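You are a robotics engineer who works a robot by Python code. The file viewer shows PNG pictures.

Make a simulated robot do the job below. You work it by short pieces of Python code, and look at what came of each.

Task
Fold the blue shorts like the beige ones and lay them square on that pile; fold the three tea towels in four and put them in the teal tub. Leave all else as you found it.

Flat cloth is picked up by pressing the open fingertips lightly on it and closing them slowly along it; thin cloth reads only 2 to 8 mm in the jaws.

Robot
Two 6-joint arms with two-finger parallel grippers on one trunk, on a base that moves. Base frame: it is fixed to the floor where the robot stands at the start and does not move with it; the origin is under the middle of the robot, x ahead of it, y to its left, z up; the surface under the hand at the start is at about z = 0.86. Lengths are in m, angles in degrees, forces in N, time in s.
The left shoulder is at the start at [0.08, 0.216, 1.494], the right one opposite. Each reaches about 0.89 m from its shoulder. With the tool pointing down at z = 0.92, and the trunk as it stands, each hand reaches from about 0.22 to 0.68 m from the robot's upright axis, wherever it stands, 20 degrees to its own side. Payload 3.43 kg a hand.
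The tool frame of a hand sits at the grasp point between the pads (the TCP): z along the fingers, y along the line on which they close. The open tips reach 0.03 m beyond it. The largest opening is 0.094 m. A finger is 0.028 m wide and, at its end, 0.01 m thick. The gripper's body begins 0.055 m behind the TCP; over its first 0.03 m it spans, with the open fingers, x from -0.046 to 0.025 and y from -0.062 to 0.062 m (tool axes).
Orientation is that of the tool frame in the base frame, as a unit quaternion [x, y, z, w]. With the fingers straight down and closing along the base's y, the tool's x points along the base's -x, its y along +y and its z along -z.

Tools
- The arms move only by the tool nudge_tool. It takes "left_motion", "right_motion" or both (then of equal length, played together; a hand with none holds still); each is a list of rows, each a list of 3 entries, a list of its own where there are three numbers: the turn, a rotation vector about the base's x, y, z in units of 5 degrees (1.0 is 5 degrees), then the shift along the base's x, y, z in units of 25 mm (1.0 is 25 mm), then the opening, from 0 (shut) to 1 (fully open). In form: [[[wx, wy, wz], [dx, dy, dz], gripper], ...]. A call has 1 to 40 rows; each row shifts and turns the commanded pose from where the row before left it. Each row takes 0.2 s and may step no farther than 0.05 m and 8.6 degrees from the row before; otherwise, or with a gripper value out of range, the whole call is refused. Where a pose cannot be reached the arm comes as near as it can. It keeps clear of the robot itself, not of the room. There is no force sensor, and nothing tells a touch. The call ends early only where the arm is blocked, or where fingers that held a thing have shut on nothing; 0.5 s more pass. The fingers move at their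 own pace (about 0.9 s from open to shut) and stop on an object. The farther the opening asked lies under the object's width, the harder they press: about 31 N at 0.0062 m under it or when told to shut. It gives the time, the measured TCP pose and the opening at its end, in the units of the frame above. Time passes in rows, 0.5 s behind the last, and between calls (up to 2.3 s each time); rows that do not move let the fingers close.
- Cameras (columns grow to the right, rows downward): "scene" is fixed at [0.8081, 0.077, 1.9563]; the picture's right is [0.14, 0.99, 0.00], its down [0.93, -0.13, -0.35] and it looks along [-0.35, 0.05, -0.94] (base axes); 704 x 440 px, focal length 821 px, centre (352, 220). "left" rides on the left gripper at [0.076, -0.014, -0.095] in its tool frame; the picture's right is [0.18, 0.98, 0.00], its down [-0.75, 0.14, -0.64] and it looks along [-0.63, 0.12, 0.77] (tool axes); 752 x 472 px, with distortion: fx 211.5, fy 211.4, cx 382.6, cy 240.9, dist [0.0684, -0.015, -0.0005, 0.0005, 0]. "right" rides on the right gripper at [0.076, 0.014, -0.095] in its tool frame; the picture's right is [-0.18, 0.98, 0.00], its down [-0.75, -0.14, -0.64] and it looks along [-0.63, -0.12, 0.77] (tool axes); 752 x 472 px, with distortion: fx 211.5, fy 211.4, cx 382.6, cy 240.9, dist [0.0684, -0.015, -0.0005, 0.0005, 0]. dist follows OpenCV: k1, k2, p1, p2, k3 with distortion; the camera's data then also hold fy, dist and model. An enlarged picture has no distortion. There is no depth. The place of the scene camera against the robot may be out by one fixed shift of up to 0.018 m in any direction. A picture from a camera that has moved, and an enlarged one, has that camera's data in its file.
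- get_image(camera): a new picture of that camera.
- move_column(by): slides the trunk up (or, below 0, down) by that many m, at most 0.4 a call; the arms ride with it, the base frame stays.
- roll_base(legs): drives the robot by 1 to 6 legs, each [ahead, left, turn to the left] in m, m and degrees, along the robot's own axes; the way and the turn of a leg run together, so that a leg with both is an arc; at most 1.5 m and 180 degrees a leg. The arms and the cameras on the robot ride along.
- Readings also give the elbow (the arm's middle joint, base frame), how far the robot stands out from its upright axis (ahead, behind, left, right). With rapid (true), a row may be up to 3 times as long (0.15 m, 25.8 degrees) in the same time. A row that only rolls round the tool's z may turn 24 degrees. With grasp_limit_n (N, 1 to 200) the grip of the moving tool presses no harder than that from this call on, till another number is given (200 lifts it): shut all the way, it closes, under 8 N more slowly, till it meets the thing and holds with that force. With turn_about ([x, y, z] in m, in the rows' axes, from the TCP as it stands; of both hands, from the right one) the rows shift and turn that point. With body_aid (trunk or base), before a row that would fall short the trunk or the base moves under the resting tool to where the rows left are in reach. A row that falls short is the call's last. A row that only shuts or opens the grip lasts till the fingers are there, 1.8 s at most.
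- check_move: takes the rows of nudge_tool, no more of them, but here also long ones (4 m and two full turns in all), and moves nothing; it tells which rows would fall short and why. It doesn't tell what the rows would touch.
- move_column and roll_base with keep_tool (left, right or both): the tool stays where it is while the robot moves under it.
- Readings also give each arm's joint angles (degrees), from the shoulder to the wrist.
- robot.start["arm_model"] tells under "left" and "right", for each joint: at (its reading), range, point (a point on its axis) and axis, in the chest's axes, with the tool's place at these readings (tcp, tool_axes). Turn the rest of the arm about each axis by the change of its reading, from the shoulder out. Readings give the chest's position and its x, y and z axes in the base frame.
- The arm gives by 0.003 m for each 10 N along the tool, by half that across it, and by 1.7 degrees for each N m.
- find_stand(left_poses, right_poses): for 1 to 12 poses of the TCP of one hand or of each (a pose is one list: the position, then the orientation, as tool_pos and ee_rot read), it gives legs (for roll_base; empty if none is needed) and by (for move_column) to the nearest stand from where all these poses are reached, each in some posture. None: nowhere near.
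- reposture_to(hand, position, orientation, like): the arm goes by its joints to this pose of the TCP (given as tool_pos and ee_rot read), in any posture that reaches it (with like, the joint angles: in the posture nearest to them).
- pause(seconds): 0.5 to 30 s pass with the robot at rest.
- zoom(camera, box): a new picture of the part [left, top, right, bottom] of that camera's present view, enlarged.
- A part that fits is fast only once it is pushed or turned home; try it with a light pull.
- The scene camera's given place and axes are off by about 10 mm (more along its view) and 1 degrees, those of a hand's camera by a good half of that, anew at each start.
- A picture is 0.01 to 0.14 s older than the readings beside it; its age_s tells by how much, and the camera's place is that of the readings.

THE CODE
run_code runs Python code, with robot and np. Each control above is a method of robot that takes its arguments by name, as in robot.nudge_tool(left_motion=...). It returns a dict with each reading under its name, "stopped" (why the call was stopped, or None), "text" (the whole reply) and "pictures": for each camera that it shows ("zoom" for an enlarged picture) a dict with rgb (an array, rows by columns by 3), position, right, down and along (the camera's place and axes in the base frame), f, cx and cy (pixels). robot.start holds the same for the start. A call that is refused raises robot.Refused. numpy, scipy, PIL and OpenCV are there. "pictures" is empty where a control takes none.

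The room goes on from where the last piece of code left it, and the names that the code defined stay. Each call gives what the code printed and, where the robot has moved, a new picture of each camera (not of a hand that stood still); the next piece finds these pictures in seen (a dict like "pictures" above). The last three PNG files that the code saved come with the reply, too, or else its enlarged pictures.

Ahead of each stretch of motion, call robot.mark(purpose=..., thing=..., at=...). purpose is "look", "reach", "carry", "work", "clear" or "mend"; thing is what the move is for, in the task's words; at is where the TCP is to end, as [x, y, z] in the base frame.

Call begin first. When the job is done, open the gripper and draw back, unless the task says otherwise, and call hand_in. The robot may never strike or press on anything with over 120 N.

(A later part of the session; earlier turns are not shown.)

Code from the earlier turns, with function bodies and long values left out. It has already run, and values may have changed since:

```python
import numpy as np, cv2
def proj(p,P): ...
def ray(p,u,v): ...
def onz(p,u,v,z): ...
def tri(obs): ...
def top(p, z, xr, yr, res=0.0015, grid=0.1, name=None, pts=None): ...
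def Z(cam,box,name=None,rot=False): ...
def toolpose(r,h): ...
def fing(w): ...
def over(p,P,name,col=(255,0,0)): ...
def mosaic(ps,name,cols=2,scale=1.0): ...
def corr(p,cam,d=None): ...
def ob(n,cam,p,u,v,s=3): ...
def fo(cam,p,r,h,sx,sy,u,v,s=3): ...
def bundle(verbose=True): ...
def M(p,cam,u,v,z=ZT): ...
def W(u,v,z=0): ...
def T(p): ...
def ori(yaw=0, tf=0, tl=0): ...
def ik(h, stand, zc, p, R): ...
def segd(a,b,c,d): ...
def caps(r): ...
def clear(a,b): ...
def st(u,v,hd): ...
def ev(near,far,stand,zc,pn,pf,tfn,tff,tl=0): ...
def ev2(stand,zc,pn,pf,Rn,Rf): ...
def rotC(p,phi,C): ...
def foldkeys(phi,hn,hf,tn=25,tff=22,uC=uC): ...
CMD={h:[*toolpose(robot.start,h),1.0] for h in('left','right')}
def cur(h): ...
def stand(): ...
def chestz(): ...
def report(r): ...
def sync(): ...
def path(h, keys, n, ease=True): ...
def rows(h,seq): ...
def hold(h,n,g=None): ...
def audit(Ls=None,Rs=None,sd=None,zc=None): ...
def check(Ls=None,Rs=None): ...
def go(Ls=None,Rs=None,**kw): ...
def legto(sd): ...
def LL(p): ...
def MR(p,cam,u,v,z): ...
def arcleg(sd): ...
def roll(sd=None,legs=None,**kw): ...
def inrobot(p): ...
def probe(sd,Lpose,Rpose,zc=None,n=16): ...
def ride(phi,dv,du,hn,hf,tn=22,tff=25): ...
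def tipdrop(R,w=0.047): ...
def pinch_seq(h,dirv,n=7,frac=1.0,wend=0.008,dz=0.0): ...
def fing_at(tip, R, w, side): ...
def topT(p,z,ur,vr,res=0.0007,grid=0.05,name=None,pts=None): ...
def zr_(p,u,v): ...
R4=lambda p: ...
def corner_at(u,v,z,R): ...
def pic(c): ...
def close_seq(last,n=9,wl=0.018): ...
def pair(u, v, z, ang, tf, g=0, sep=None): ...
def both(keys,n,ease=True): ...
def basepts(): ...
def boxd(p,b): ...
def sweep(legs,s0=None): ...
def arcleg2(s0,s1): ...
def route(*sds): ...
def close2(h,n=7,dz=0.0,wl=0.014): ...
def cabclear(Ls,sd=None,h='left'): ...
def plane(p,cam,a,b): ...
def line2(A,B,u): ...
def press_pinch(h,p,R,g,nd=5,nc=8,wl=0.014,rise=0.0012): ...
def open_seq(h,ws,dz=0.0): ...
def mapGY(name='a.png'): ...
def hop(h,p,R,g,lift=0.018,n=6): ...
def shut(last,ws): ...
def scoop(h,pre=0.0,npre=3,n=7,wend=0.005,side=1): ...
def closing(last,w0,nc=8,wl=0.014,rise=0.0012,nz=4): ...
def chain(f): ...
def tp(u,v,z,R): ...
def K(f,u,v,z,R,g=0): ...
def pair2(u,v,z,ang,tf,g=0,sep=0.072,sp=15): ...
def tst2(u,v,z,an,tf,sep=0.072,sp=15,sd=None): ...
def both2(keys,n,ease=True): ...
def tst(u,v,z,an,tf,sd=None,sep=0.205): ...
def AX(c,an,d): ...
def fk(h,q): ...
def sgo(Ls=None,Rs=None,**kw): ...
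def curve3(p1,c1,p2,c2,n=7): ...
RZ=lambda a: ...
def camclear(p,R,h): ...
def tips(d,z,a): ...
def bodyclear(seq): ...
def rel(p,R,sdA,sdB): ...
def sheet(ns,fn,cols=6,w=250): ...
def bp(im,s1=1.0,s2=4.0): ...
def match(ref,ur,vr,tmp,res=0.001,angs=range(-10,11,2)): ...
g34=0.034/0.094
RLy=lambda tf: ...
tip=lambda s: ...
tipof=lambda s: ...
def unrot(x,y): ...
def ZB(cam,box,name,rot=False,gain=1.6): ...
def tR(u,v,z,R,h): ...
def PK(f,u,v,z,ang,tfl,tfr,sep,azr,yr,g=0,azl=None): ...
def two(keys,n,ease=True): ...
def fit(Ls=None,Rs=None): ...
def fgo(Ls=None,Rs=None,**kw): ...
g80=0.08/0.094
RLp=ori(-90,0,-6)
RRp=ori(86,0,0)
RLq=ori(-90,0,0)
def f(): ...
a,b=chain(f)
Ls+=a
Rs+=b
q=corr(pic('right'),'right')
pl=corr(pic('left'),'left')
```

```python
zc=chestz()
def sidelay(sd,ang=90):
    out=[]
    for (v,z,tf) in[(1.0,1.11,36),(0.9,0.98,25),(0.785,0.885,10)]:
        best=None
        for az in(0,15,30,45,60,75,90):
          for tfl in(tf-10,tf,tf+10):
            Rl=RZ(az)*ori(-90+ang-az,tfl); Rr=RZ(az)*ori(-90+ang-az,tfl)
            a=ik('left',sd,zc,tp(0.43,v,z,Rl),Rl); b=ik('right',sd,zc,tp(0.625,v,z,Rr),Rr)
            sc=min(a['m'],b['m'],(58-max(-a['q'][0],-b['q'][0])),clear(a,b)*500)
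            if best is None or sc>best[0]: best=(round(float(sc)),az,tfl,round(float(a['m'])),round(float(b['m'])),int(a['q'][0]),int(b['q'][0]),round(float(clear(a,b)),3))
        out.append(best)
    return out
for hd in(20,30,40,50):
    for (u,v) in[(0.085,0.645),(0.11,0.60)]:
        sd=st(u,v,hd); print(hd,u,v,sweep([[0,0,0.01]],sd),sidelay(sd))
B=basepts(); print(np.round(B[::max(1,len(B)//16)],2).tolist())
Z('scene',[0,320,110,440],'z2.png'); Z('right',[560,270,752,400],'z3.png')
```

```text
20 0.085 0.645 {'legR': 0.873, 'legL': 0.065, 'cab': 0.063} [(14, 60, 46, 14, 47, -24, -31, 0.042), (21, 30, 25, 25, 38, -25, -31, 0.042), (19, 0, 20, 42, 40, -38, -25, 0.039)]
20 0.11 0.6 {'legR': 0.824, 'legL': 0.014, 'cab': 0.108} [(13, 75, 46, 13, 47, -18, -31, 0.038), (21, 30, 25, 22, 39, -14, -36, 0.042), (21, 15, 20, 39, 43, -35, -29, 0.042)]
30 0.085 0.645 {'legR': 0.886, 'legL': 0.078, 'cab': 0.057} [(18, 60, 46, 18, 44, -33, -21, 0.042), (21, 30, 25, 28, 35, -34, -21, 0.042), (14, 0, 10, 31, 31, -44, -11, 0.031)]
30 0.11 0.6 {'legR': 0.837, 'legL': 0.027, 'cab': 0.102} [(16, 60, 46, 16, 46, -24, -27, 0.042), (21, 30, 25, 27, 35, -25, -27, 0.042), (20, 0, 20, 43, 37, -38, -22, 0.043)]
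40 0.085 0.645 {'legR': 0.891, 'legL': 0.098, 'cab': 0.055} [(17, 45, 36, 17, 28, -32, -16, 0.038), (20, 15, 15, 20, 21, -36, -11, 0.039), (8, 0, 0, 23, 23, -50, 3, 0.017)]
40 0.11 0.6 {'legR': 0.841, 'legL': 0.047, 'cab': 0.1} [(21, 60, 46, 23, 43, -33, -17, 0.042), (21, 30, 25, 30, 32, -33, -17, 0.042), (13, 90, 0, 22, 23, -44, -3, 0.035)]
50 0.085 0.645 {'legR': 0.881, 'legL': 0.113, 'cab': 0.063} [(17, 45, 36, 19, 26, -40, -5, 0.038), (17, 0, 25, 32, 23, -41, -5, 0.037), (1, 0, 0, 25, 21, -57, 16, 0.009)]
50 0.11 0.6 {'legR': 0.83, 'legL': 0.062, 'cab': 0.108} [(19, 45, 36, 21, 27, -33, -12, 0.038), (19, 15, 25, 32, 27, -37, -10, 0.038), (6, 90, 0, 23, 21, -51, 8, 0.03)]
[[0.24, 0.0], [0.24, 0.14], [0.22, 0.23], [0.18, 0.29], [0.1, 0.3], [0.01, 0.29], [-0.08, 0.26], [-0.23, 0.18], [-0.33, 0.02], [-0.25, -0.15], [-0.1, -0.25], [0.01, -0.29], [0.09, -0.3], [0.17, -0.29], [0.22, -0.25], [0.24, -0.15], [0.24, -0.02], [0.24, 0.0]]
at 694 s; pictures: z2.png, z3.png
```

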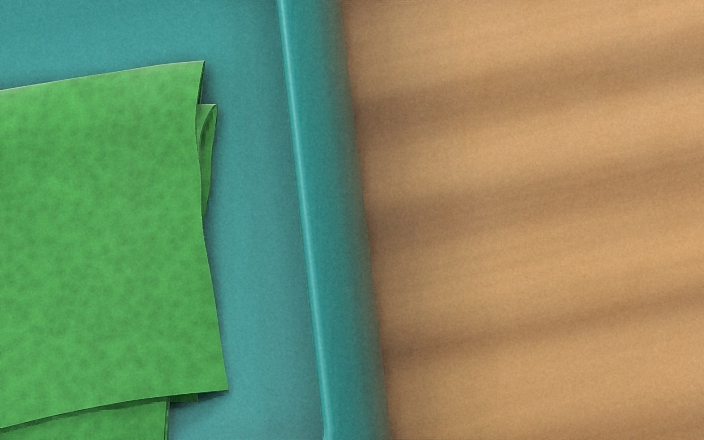

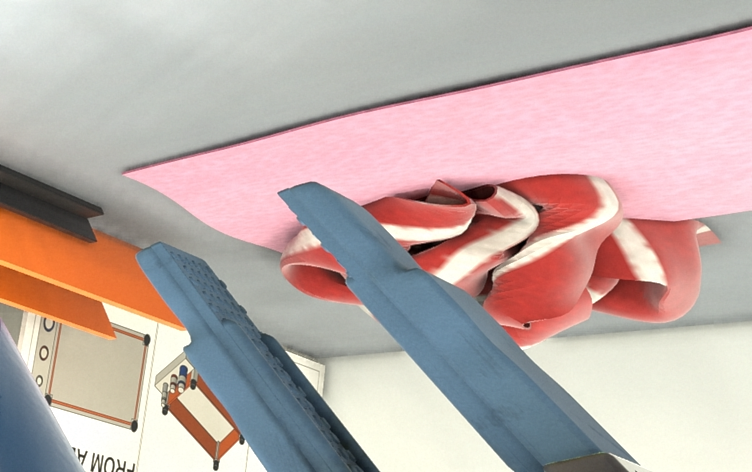

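```python
sdT=st(0.055,-0.225,0)
legs=route(st(0.035,0.50,0),st(0.035,0.1,0),sdT); print(sweep(legs))
legs=route(st(0.035,0.50,0),sdT); print(sweep(legs))
res=[]
for (u,v,z) in[(0.53,-0.40,0.935),(0.52,-0.39,0.95),(0.53,-0.38,0.94)]:
  for az in(-45,-60,-75):
    for tl in(35,45):
      for yr in(165,150,135):
        Rl=RZ(az)*ori(-90-az,tl); Rr=ori(yr,0)
        a=ik('left',sdT,zc,tp(u,v,z,Rl),Rl); b=ik('right',sdT,zc,tp(0.605,-0.403,0.868,Rr),Rr)
        res.append((round(float(clear(a,b)),3),u,v,z,az,tl,yr,round(float(a['m'])),round(float(b['m'])),int(a['q'][0]),bodyclear([(tp(u,v,z,Rl),Rl,0)]),camclear(tp(u,v,z,Rl),Rl,'left')))
for x in sorted(res,reverse=True)[::5]: print(x)
R=ori(-90,0,0); print(ik('left',sdT,zc,tp(0.577,-0.372,0.868,R),R)['m'],ik('left',sdT,zc,tp(0.577,-0.372,0.868,ori(-90,0,-8)),ori(-90,0,-8))['m'],ik('left',sdT,zc,tp(0.577,-0.372,0.868,ori(-90,0,-15)),ori(-90,0,-15))['m'])
for sd_ in[st(0.06,-0.26,0),st(0.06,-0.27,-8),st(0.07,-0.25,-10)]:
    print(sweep([[0,0,0.01]],sd_),[round(float(ik('left',sd_,zc,tp(0.577,-0.372,0.868,R),R)['m'])) for R in(ori(-90,0,0),ori(-90,0,-6))],round(float(ik('right',sd_,zc,tp(0.605,-0.403,0.868,ori(150,0)),ori(150,0))['m'])))
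```

```text
{'legR': 0.083, 'legL': 0.056, 'cab': 0.085}
{'legR': 0.083, 'legL': 0.056, 'cab': 0.085}
(0.021, 0.53, -0.38, 0.94, -45, 45, 165, 58, 12, -42, 0.025, 0.048)
(0.02, 0.53, -0.38, 0.94, -60, 45, 150, 60, 27, -35, 0.0274, 0.051)
(0.019, 0.52, -0.39, 0.95, -75, 45, 150, 55, 27, -32, 0.0463, 0.051)
(0.016, 0.53, -0.38, 0.94, -60, 45, 135, 60, 30, -35, 0.0274, 0.051)
(0.015, 0.52, -0.39, 0.95, -45, 45, 135, 56, 30, -44, 0.039, 0.048)
(0.014, 0.52, -0.39, 0.95, -60, 45, 135, 58, 30, -38, 0.0399, 0.049)
(0.011, 0.52, -0.39, 0.95, -60, 35, 135, 51, 30, -39, 0.057, 0.064)
(0.009, 0.53, -0.4, 0.935, -75, 45, 150, 53, 27, -33, 0.0352, 0.035)
(0.005, 0.53, -0.4, 0.935, -60, 45, 135, 58, 30, -38, 0.0335, 0.032)
(0.001, 0.53, -0.4, 0.935, -60, 35, 165, 54, 12, -39, 0.0487, 0.046)
(0.0, 0.53, -0.4, 0.935, -45, 35, 135, 56, 30, -44, 0.0501, 0.047)
-20.834854640511907 3.768838832980663 12.916847845238145
{'legR': 0.065, 'legL': 0.322, 'cab': 0.995} [10, 18] 29
{'legR': 0.089, 'legL': 0.34, 'cab': 1.02} [28, 33] 30
{'legR': 0.089, 'legL': 0.322, 'cab': 1.005} [30, 34] 30
at 694 s; pictures: none, as the robot has not moved
```

```python
sdT=st(0.06,-0.27,-8)
legs=route(st(0.035,0.50,0),st(0.04,-0.1,0),sdT); print(sweep(legs))
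robot.mark(purpose='mend',thing='green cloth (not a tea towel; goes back on the counter)',at=LL(W(0.577,-0.372,0.93)))
r=roll(legs=legs)
print(T(tipof(CMD['left'])),T(tipof(CMD['right'])))
topT(corr(pic('scene'),'scene'),0.869,(0.44,0.66),(-0.52,-0.28),0.0004,0.02,'t1.png')
```

```text
{'legR': 0.089, 'legL': 0.056, 'cab': 0.085}
legs [[-0.058, -0.148, -3.2], [0.005, -0.6, 0.0], [0.032, -0.168, -8.0]]
t 701.0 stopped: None | stand [ 0.0604 -0.2719] -8.0 zc 1.493
   left [ 0.5227 -0.2112  1.0197] w 0.0341 err mm [0. 0. 0.] 0.0 q [-14.6, -0.4, 0.0, 113.4, -2.4, -101.0, -79.1]
   right [ 0.4505 -0.5349  1.0186] w 0.0341 err mm [0. 0. 0.] 0.0 q [-2.6, -6.3, 0.0, 119.4, -1.1, -101.2, -34.4]
[ 0.5289 -0.2124  0.9904] [ 0.4566 -0.536   0.9893]
at 701 s; pictures: scene, right, left, t1.png
```

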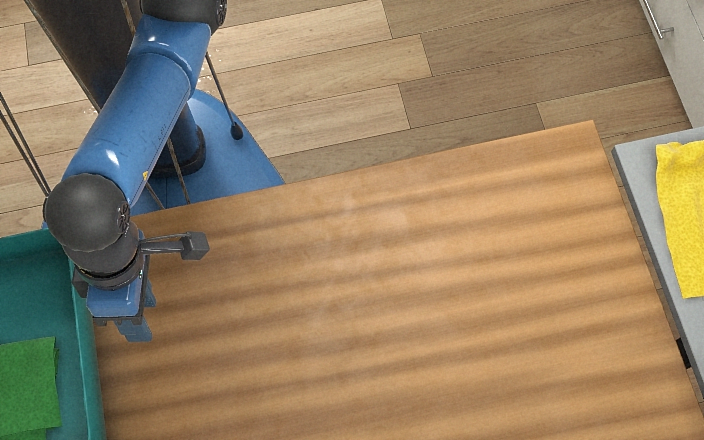

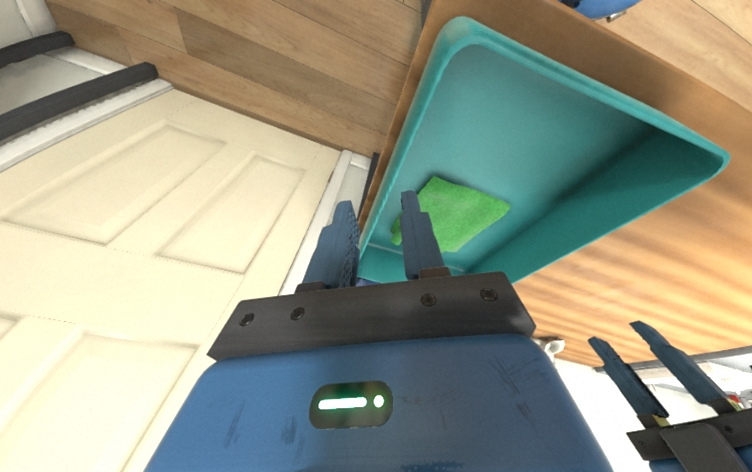

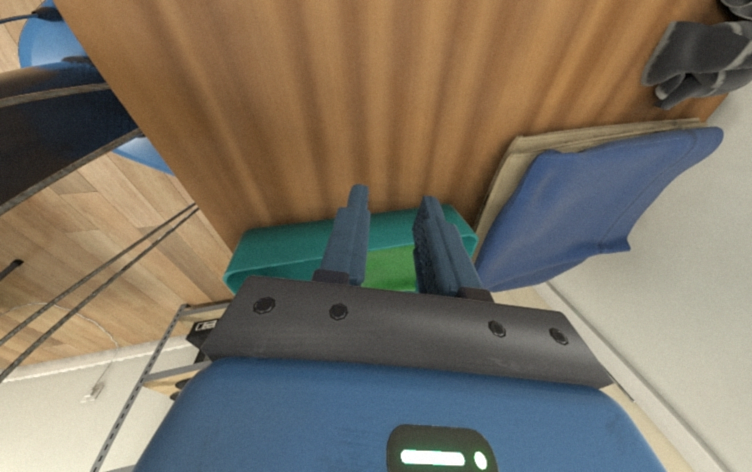

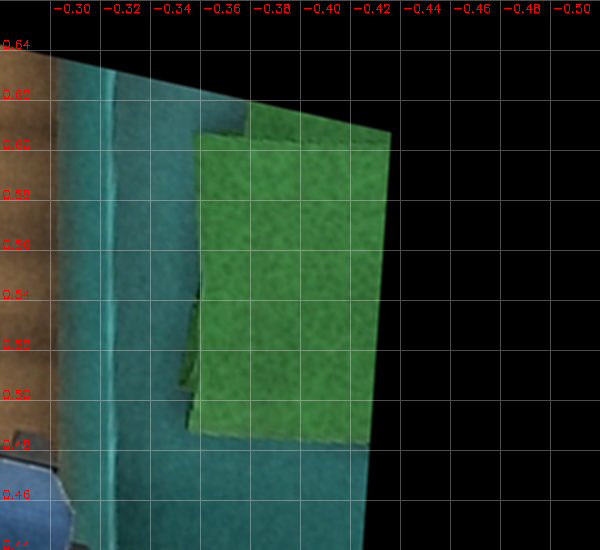

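```python
RLa=ori(-90,0,-3)
Ls=path('left',[K(0.5,0.57,-0.35,0.975,ori(-92,4,-3),g34),K(0.75,0.578,-0.372,0.92,RLa,g34),K(0.92,0.578,-0.372,0.878,RLa,g34),K(1,0.578,-0.372,0.8662,RLa,g34)],17)
Rs=path('right',[K(1,0.58,-0.545,0.99,ori(140,10),g34)],17,ease=False)
audit(Ls,Rs); print(bodyclear(Ls),min(camclear(p,R,'left') for p,R,g in Ls))
robot.mark(purpose='mend',thing='green cloth: top corner',at=LL(Ls[-1][0]))
r=fgo(Ls,Rs)
pl=ZB('left',[290,150,490,280],'z1.png',False,1.3); pr=ZB('right',[300,100,600,290],'z3.png',False,1)
```

```text
margin L,R [12.9 14. ] at [3 0] clear 0.065 at 16 elbow z 1.129
   left max step 20.1 mm 1.7 deg
   right max step 7.3 mm 6.5 deg
0.0176 0.034
t 704.8 stopped: None | stand [ 0.0603 -0.2716] -8.0 zc 1.4931
   left [ 0.5786 -0.3687  0.8984] w 0.0341 err mm [0.4 1.8 2.2] 0.3 q [-27.0, 26.6, 0.0, 55.0, 2.6, -79.9, -55.4]
   right [ 0.5739 -0.543   1.0206] w 0.0341 err mm [-1.1  1.9  1.1] 0.2 q [-1.8, 14.0, 0.0, 95.7, 1.1, -99.7, -145.6]
at 705 s; pictures: scene, right, left, z1.png, z3.png
```

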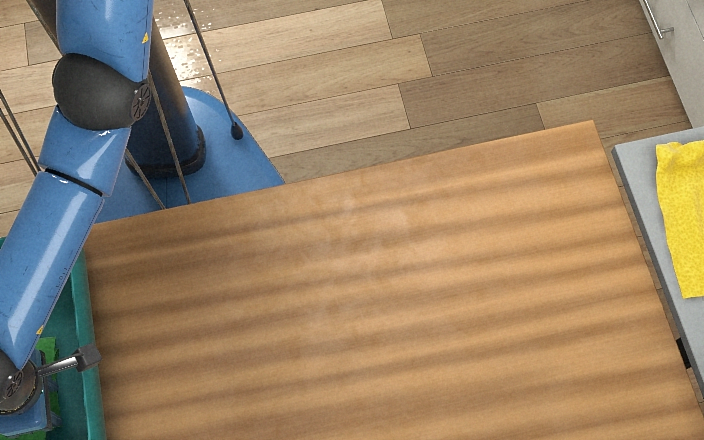

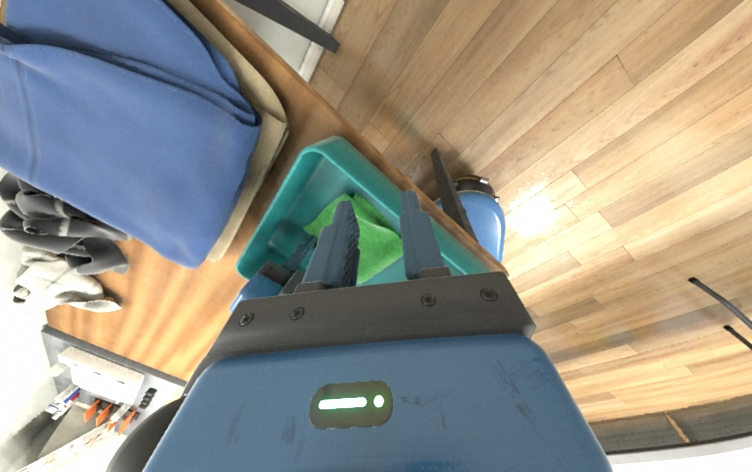

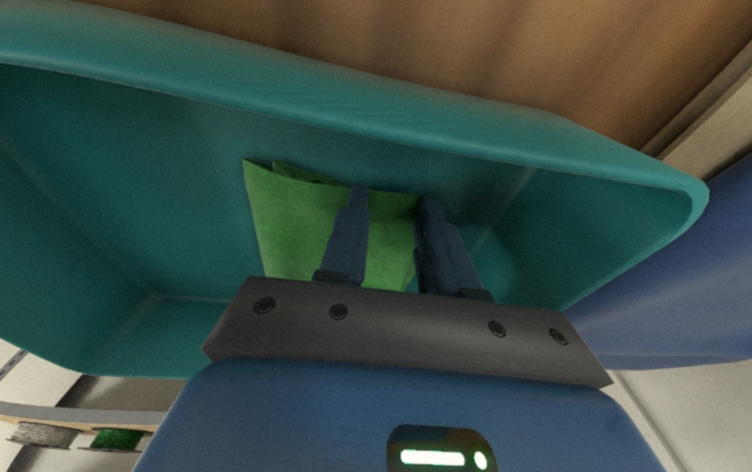

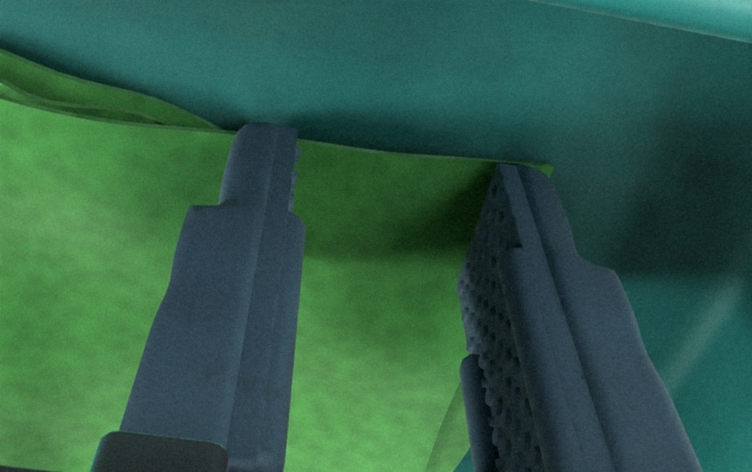

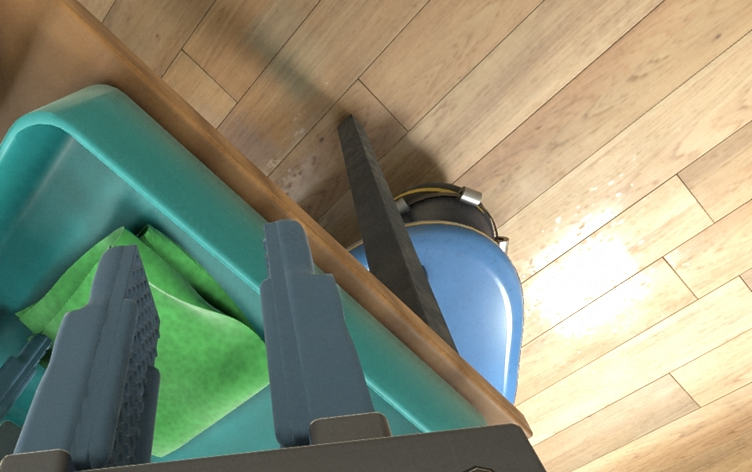

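```python
Ls=closing(CMD['left'],0.034,nc=6,rise=0.0008)[1:]
RLb=RZ(-55)*ori(-35,42)
def f():
    CMD['left']=list(Ls[-1])
    return path('left',[K(0.35,0.568,-0.376,0.90,RZ(-55)*ori(-35,10)),K(1,0.522,-0.378,0.94,RLb)],8)
b=chain(f); print(bodyclear(b),min(camclear(p,R,'left') for p,R,g in b))
Ls+=b; audit(Ls,None)
robot.mark(purpose='mend',thing='green cloth: pinch and peel back its top corner',at=LL(Ls[-1][0]))
r=fgo(Ls,None)
pl=ZB('left',[290,130,520,290],'z1.png',False,1.3); ps=ZB('scene',[0,320,110,440],'z2.png',False,1); pr=ZB('right',[280,170,440,290],'z3.png',False,1)
```

```text
0.0282 0.042
margin L,R [30.4 15.4] at [0 0] clear 0.065 at 9 elbow z 1.129
   left max step 14.8 mm 7.5 deg
t 711.5 stopped: None | stand [ 0.0604 -0.2716] -8.0 zc 1.493
   left [ 0.511  -0.3609  0.9617] w 0.0016 err mm [ 0.5  0.7 -0.6] 0.3 q [-26.0, -5.5, 0.0, 99.6, 16.8, -55.4, -60.7]
   right [ 0.5744 -0.5432  1.0207] w 0.0341 err mm [-0.5  1.7  1.2] 0.2 q [-1.8, 14.0, 0.0, 95.8, 1.1, -99.8, -145.6]
at 711 s; pictures: scene, left, z1.png, z2.png, z3.png
```

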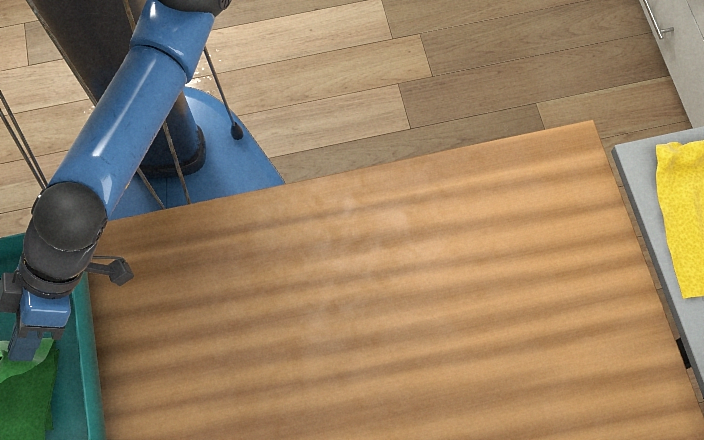

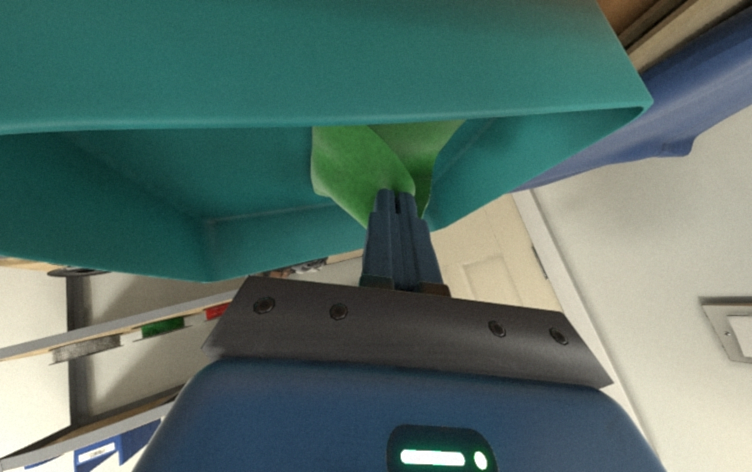

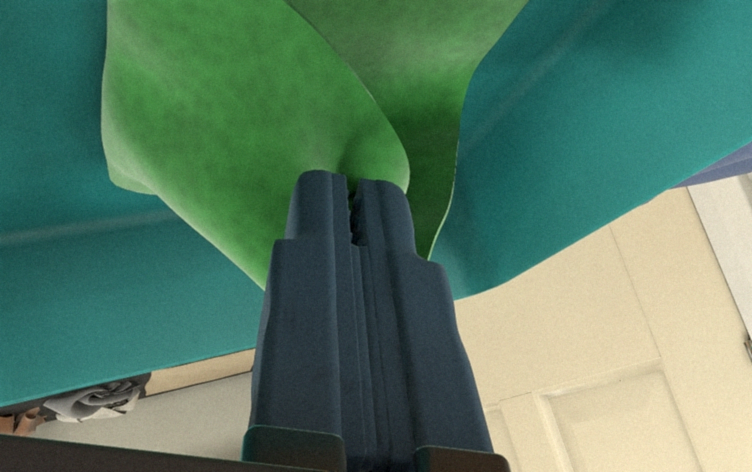

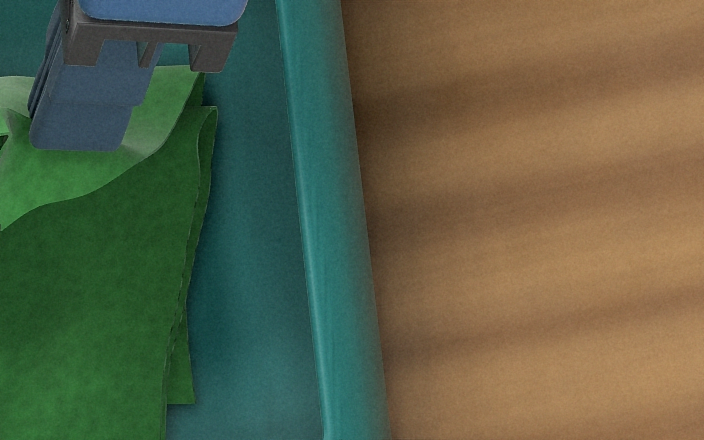

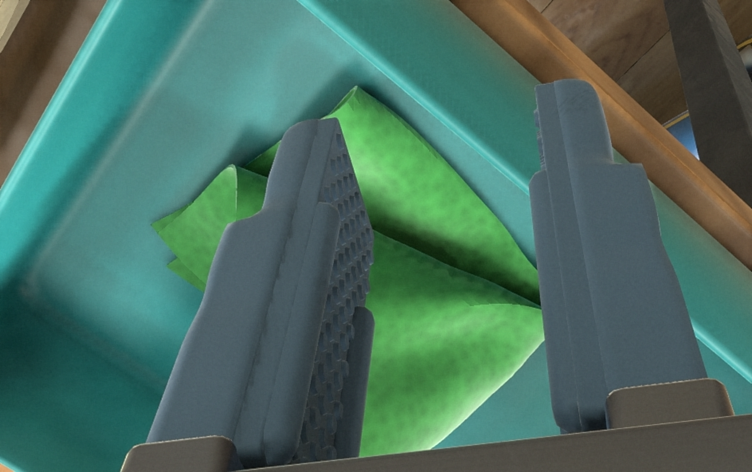

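```python
RRa=ori(160,0,0)
Rs=path('right',[K(0.5,0.605,-0.43,0.965,ori(152,3),g34),K(0.75,0.61,-0.408,0.925,RRa,g34),K(1,0.61,-0.407,0.885,RRa,g34)],11)
audit(None,Rs); print(bodyclear(Rs),min(camclear(p,R,'right') for p,R,g in Rs))
robot.mark(purpose='mend',thing='green cloth: second corner',at=LL(Rs[-1][0]))
r=fgo(None,Rs)
pr=ZB('right',[280,130,480,280],'z3.png',False,1); topT(corr(pic('right'),'right'),0.867,(0.56,0.66),(-0.46,-0.34),0.00025,0.01,'t2.png')
```

```text
margin L,R [46.9 14.4] at [0 2] clear 0.04 at 10 elbow z 1.129
   right max step 25.3 mm 4.8 deg
0.034 0.058
t 714.2 stopped: None | stand [ 0.0604 -0.2716] -8.0 zc 1.493
   left [ 0.5109 -0.3604  0.9619] w 0.0016 err mm [ 0.3  1.2 -0.4] 0.3 q [-25.9, -5.6, 0.0, 99.7, 16.9, -55.5, -60.8]
   right [ 0.6097 -0.4049  0.9168] w 0.0341 err mm [-0.5  2.   1.8] 0.3 q [-18.3, 27.2, 0.0, 57.6, -0.1, -84.7, -149.5]
at 714 s; pictures: scene, right, z3.png, t2.png
```

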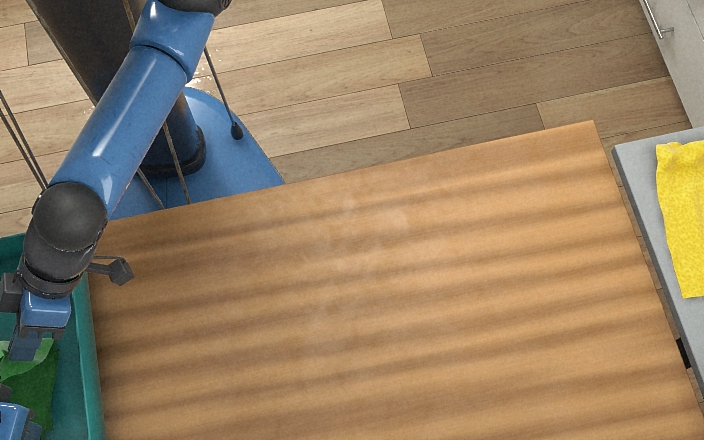

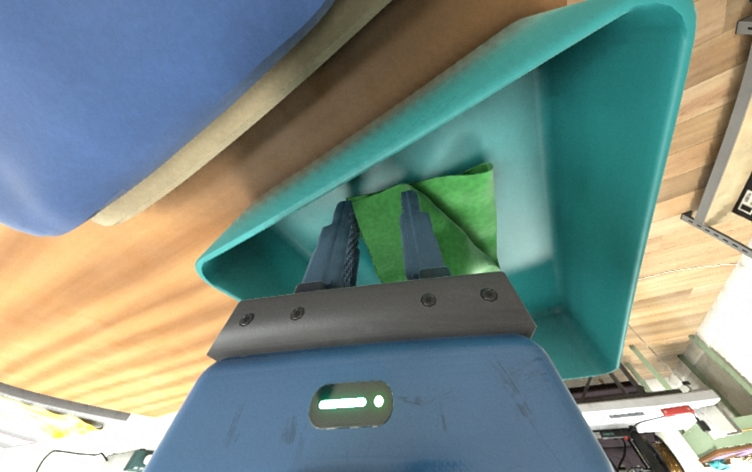

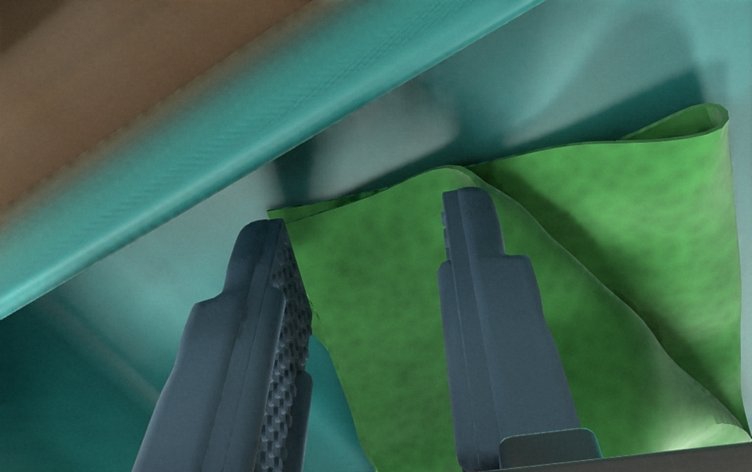

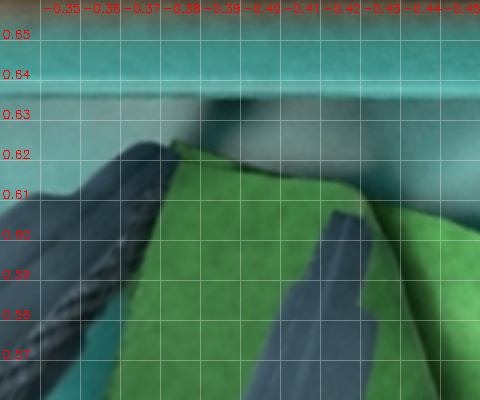

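```python
g30=0.030/0.094
Rs=path('right',[K(0.5,0.600,-0.412,0.879,RRa,g30),K(1,0.600,-0.412,0.8640,RRa,g30)],5)
audit(None,Rs); print(bodyclear(Rs))
robot.mark(purpose='mend',thing='green cloth: second corner',at=LL(Rs[-1][0]))
r=fgo(None,Rs)
pr=ZB('right',[280,130,480,280],'z3.png',False,1.2)
```

```text
margin L,R [46.9 21.7] at [0 2] clear 0.024 at 4 elbow z 1.129
   right max step 6.8 mm 0.0 deg
0.0144
t 715.7 stopped: None | stand [ 0.0603 -0.2716] -8.0 zc 1.4931
   left [ 0.5101 -0.3604  0.962 ] w 0.0016 err mm [-0.5  1.1 -0.3] 0.3 q [-26.0, -5.5, 0.0, 99.6, 16.8, -55.4, -60.7]
   right [ 0.5993 -0.4102  0.8981] w 0.0299 err mm [-0.8  1.7  4.1] 0.3 q [-17.9, 25.9, 0.0, 56.1, -0.2, -82.0, -149.9]
at 716 s; pictures: scene, right, z3.png
```

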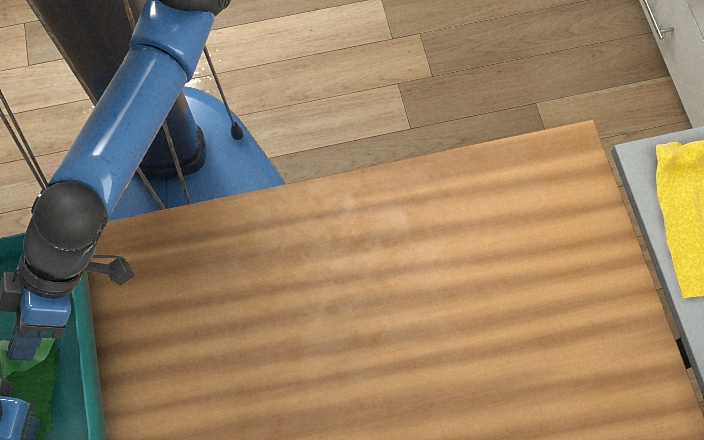

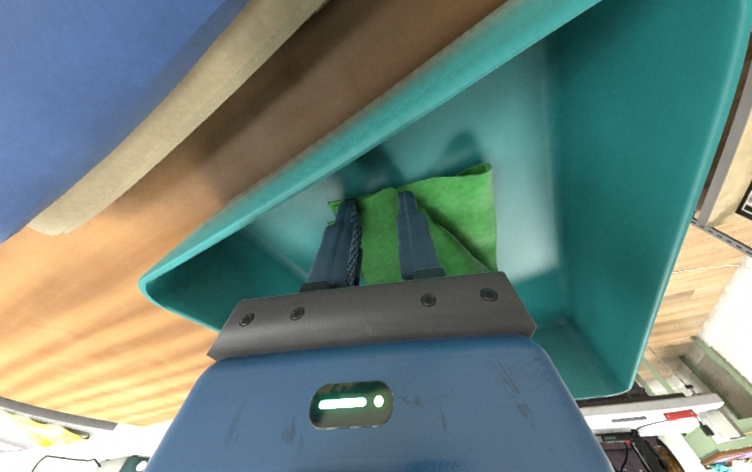

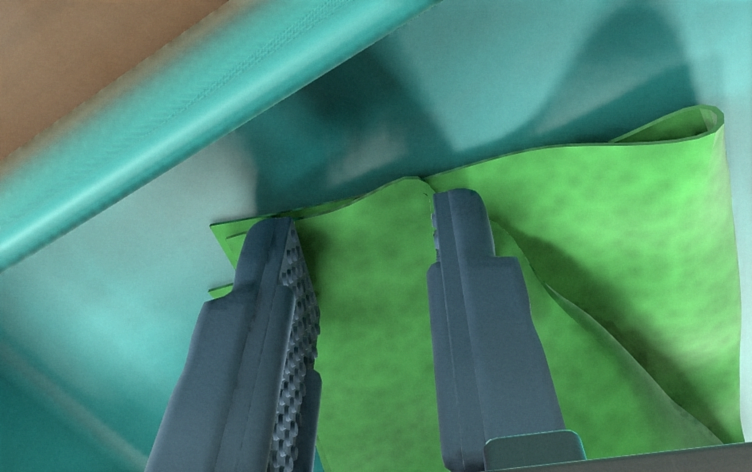

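```python
Rs=closing(CMD['right'],0.030,nc=6,rise=0.0008)[1:]
def f():
    CMD['right']=list(Rs[-1])
    return path('right',[K(1,0.60,-0.43,0.90,ori(150,0))],4)
Rs+=chain(f)
robot.mark(purpose='mend',thing='green cloth: pinch its second corner',at=LL(Rs[-1][0]))
r=fgo(None,Rs)
pr=ZB('right',[280,130,480,280],'z3.png',False,1.2); ps=ZB('scene',[0,320,110,440],'z2.png',False,1)
```

```text
t 724.6 stopped: None | stand [ 0.0604 -0.2716] -8.0 zc 1.493
   left [ 0.511  -0.3605  0.962 ] w 0.0016 err mm [ 0.4  1.1 -0.3] 0.3 q [-25.9, -5.6, 0.0, 99.7, 16.9, -55.5, -60.8]
   right [ 0.5999 -0.4284  0.9312] w 0.0023 err mm [-0.3  1.6  1.2] 0.2 q [-15.8, 24.1, 0.0, 65.2, 0.1, -89.4, -142.1]
at 725 s; pictures: scene, right, z3.png, z2.png
```

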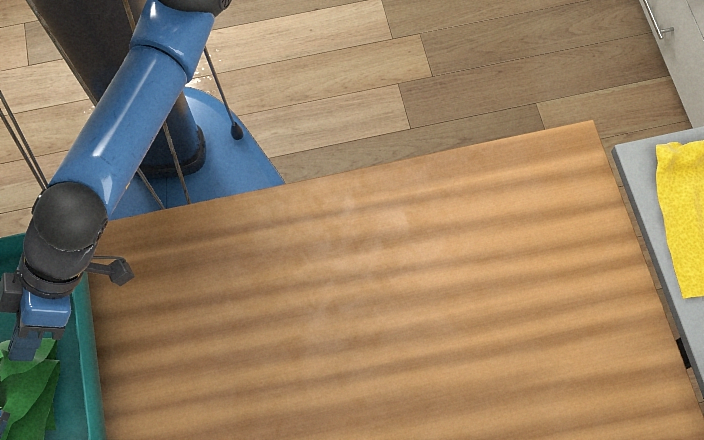

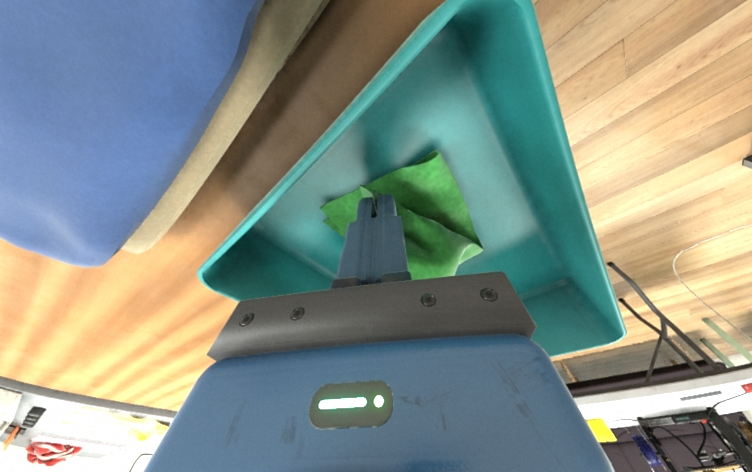

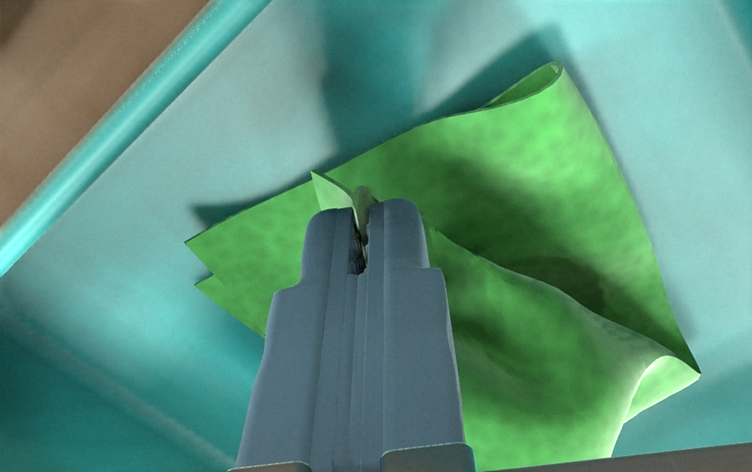

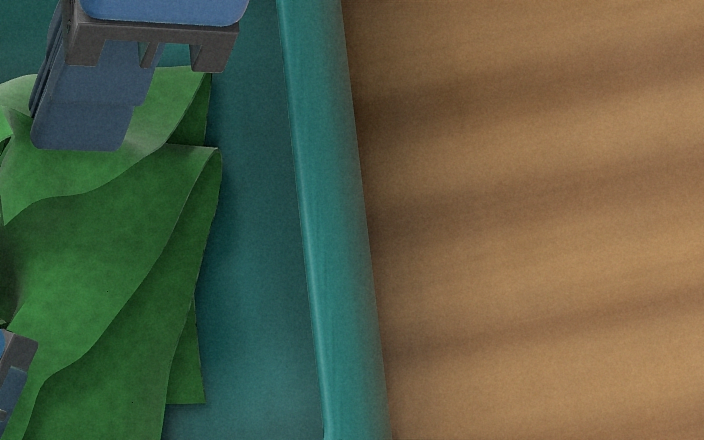

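```python
def OR(yaw,tilt,az): return RZ(az)*ori(yaw-az,tilt)
Ls=path('left',[K(0.35,0.525,-0.335,1.05,OR(-80,36,-35)),K(0.7,0.535,-0.275,1.15,OR(-62,44,0)),K(1,0.545,-0.245,1.19,OR(-53,50,15))],22)
Rs=path('right',[K(0.35,0.612,-0.45,1.03,OR(105,16,0)),K(0.7,0.64,-0.41,1.15,OR(52,40,8)),K(1,0.652,-0.387,1.195,OR(17,48,15))],22,ease=False)
audit(Ls,Rs); print([round(float(np.linalg.norm(tipof(a)-tipof(b))),3) for a,b in zip(Ls,Rs)])
robot.mark(purpose='mend',thing='green cloth: lift it out of the tub and spread it',at=LL(Ls[-1][0]))
r=fgo(Ls,Rs)
```

```text
margin L,R [11.5 15.2] at [21  8] clear 0.051 at 0 elbow z 1.129
   left max step 19.8 mm 4.8 deg
   right max step 18.5 mm 8.3 deg
[0.104, 0.108, 0.113, 0.118, 0.124, 0.13, 0.137, 0.143, 0.149, 0.154, 0.159, 0.163, 0.167, 0.171, 0.174, 0.176, 0.178, 0.179, 0.18, 0.179, 0.179, 0.178]
t 729.7 stopped: None | stand [ 0.0604 -0.2716] -8.0 zc 1.493
   left [ 0.5237 -0.251   1.2092] w 0.0016 err mm [ 0.9  0.  -0.1] 0.3 q [-39.2, 3.4, 0.0, 133.6, -44.1, -102.8, -29.8]
   right [ 0.6291 -0.3899  1.2164] w 0.0026 err mm [-1.7  2.7  1.3] 0.4 q [-18.0, 15.5, 0.0, 119.9, 3.8, -87.6, -5.6]
at 730 s; pictures: scene, right, left
```

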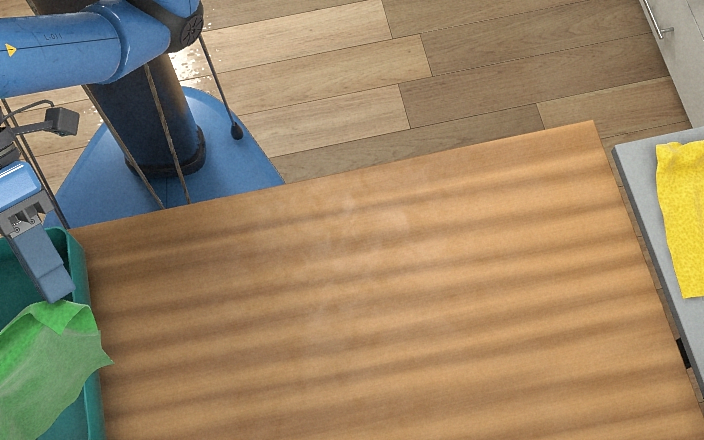

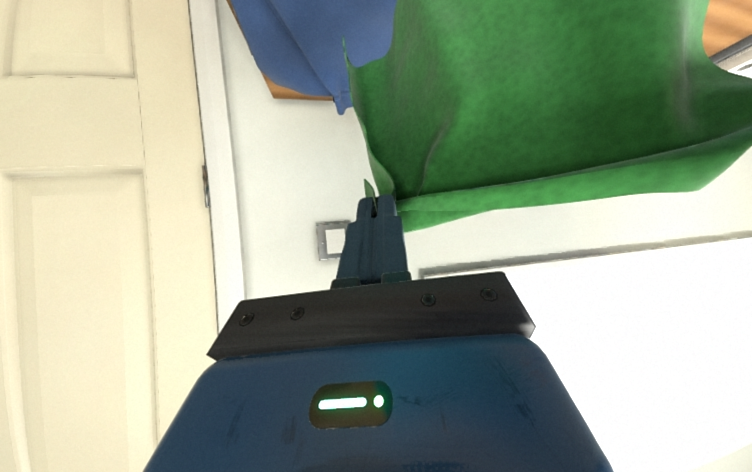

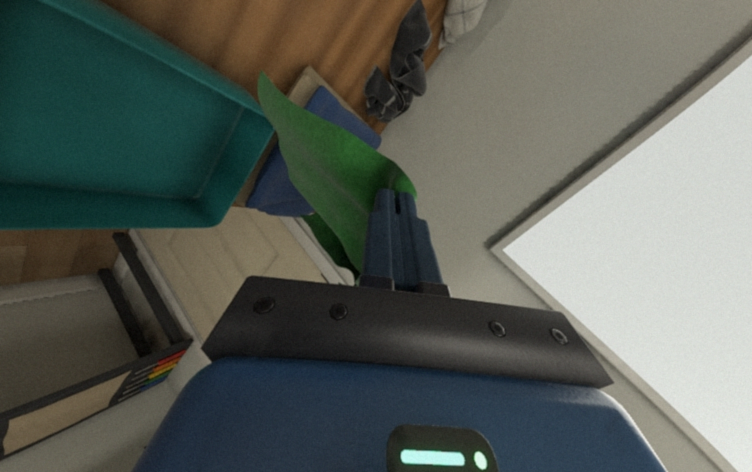

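```python
sdC=st(0.085,0.645,25)
legs=route(st(0.035,-0.1,0),st(0.035,0.50,8),sdC); print(sweep(legs))
robot.mark(purpose='mend',thing='green cloth: carry it back to the counter',at=LL(rel(*CMD['left'][:2],stand(),sdC)[0]))
assert min(sweep(legs).values())>0.035
r=roll(legs=legs)
print(T(tipof(CMD['left'])),T(tipof(CMD['right'])))
```

```text
{'legR': 0.089, 'legL': 0.022, 'cab': 0.06}
Traceback (most recent call last):
  File "code265", line 5, in <module>
    assert min(sweep(legs).values())>0.035
           ^^^^^^^^^^^^^^^^^^^^^^^^^^^^^^^
AssertionError
at 730 s; pictures: none, as the robot has not moved
```

```python
legs=route(st(0.035,-0.1,0),st(0.03,0.50,0),sdC); print(sweep(legs))
assert min(sweep(legs).values())>0.035
r=roll(legs=legs)
print(T(tipof(CMD['left'])),T(tipof(CMD['right'])))
```

```text
{'legR': 0.089, 'legL': 0.024, 'cab': 0.06}
Traceback (most recent call last):
  File "code266", line 3, in <module>
    assert min(sweep(legs).values())>0.035
           ^^^^^^^^^^^^^^^^^^^^^^^^^^^^^^^
AssertionError
at 730 s; pictures: none, as the robot has not moved
```

```python
for mid in[[st(0.035,-0.1,0),st(0.035,0.50,0),st(0.06,0.62,5)],[st(0.035,-0.1,0),st(0.03,0.55,0)],[st(0.035,-0.1,0),st(0.02,0.58,5)],[st(0.035,-0.1,0),st(0.035,0.50,0),st(0.07,0.63,8)],[st(0.035,-0.1,0),st(0.035,0.50,0)],[st(0.03,-0.1,0),st(0.03,0.2,0),st(0.03,0.60,0)]]:
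    legs=route(*mid,sdC); print(sweep(legs),[sweep(legs[:i])['legL'] for i in range(1,len(legs)+1)])
```

```text
{'legR': 0.089, 'legL': 0.053, 'cab': 0.06} [0.194, 0.087, 0.064, 0.053]
{'legR': 0.089, 'legL': 0.038, 'cab': 0.06} [0.194, 0.089, 0.038]
{'legR': 0.089, 'legL': 0.052, 'cab': 0.06} [0.194, 0.083, 0.052]
{'legR': 0.089, 'legL': 0.054, 'cab': 0.06} [0.194, 0.087, 0.055, 0.054]
{'legR': 0.089, 'legL': 0.023, 'cab': 0.06} [0.194, 0.087, 0.023]
{'legR': 0.089, 'legL': 0.055, 'cab': 0.06} [0.198, 0.092, 0.092, 0.055]
at 730 s; pictures: none, as the robot has not moved
```

```python
legs=route(st(0.035,-0.1,0),st(0.025,0.59,3),sdC); print(sweep(legs))
assert min(sweep(legs).values())>0.04
r=roll(legs=legs)
print(T(tipof(CMD['left'])),T(tipof(CMD['right'])))
```

```text
{'legR': 0.089, 'legL': 0.054, 'cab': 0.06}
legs [[-0.037, 0.17, 8.0], [0.008, 0.69, 3.0], [0.072, 0.039, 22.0]]
t 738.1 stopped: None | stand [0.0779 0.6376] 25.0 zc 1.493
   left [0.4609 0.909  1.2098] w 0.0016 err mm [0. 0. 0.] 0.0 q [-39.2, 3.4, 0.0, 133.6, -44.1, -102.8, -29.9]
   right [0.6251 0.8494 1.2171] w 0.0023 err mm [0. 0. 0.] 0.0 q [-18.1, 15.5, 0.0, 119.9, 3.6, -87.6, -5.3]
[0.4764 0.9261 1.1906] [0.64   0.8659 1.197 ]
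at 738 s; pictures: scene, right, left
```

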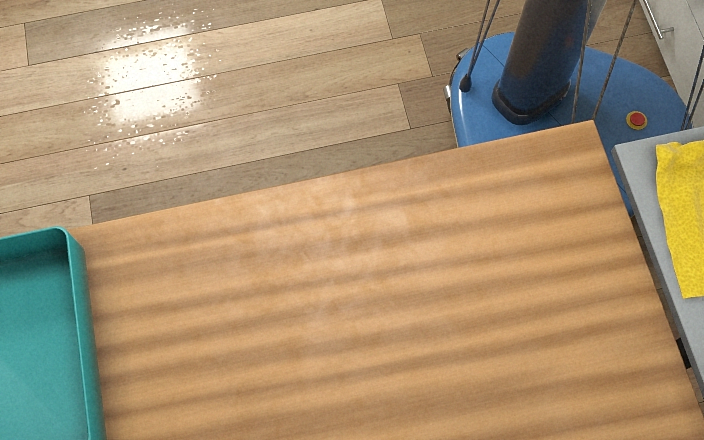

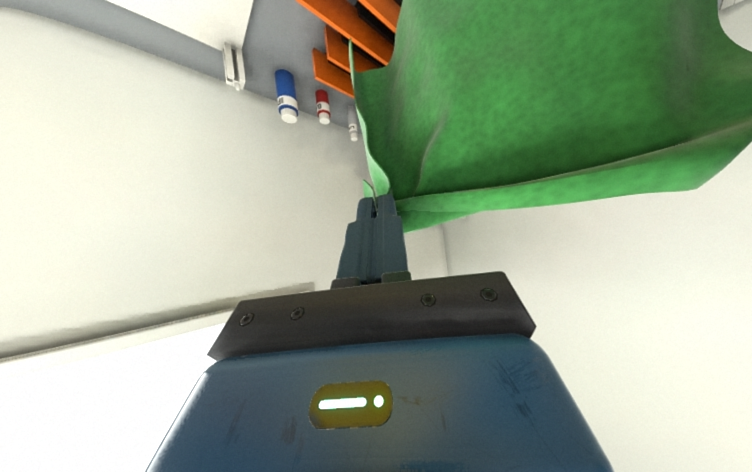

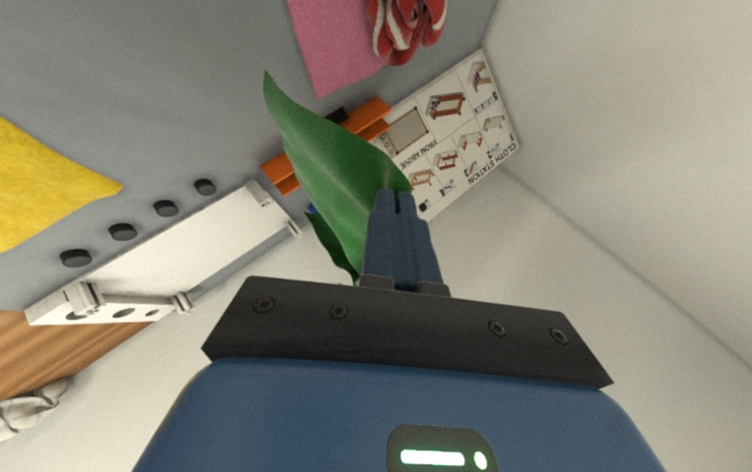

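```python
Ls=path('left',[K(0.3,0.428,1.015,1.11,OR(0,42,58)),K(0.42,0.427,1.005,1.065,OR(0,36,52)),K(0.72,0.426,0.905,0.955,OR(0,26,40)),K(1,0.426,0.803,0.887,OR(0,22,35))],22)
Rs=path('right',[K(0.3,0.603,1.015,1.13,OR(68,40,55)),K(0.42,0.603,1.003,1.085,OR(69,34,50)),K(0.72,0.603,0.898,0.965,OR(70,22,35)),K(1,0.603,0.787,0.884,OR(70,10,15))],22)
audit(Ls,Rs); print([round(float(np.linalg.norm(tipof(a)-tipof(b))),3) for a,b in zip(Ls,Rs)])
print('cam z',min(float((p+R.apply([0.085,0,-0.105]))[2]) for p,R,g in Rs+Ls))
robot.mark(purpose='mend',thing='green cloth: lay it back in its place on the counter',at=LL(Ls[-1][0]))
r=fgo(Ls,Rs)
```

```text
margin L,R [12.6 28.8] at [0 0] clear 0.029 at 21 elbow z 1.129
   left max step 29.6 mm 3.6 deg
   right max step 31.5 mm 3.4 deg
[0.173, 0.172, 0.172, 0.172, 0.173, 0.175, 0.176, 0.176, 0.177, 0.177, 0.177, 0.178, 0.177, 0.177, 0.177, 0.178, 0.178, 0.178, 0.178, 0.178, 0.178, 0.178]
cam z 0.9860867410384502
t 744.3 stopped: None | stand [0.0779 0.6379] 25.0 zc 1.493
   left [0.4182 0.799  0.9144] w 0.0016 err mm [ 1.1  2.6 -0.4] 0.4 q [-46.3, -6.6, 0.0, 98.9, -18.6, -80.0, 22.9]
   right [0.5966 0.7889 0.9134] w 0.0023 err mm [-1.6  3.1 -0.1] 0.4 q [-18.5, 13.5, 0.0, 77.1, -4.6, -81.9, -26.6]
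at 744 s; pictures: scene, right, left
```

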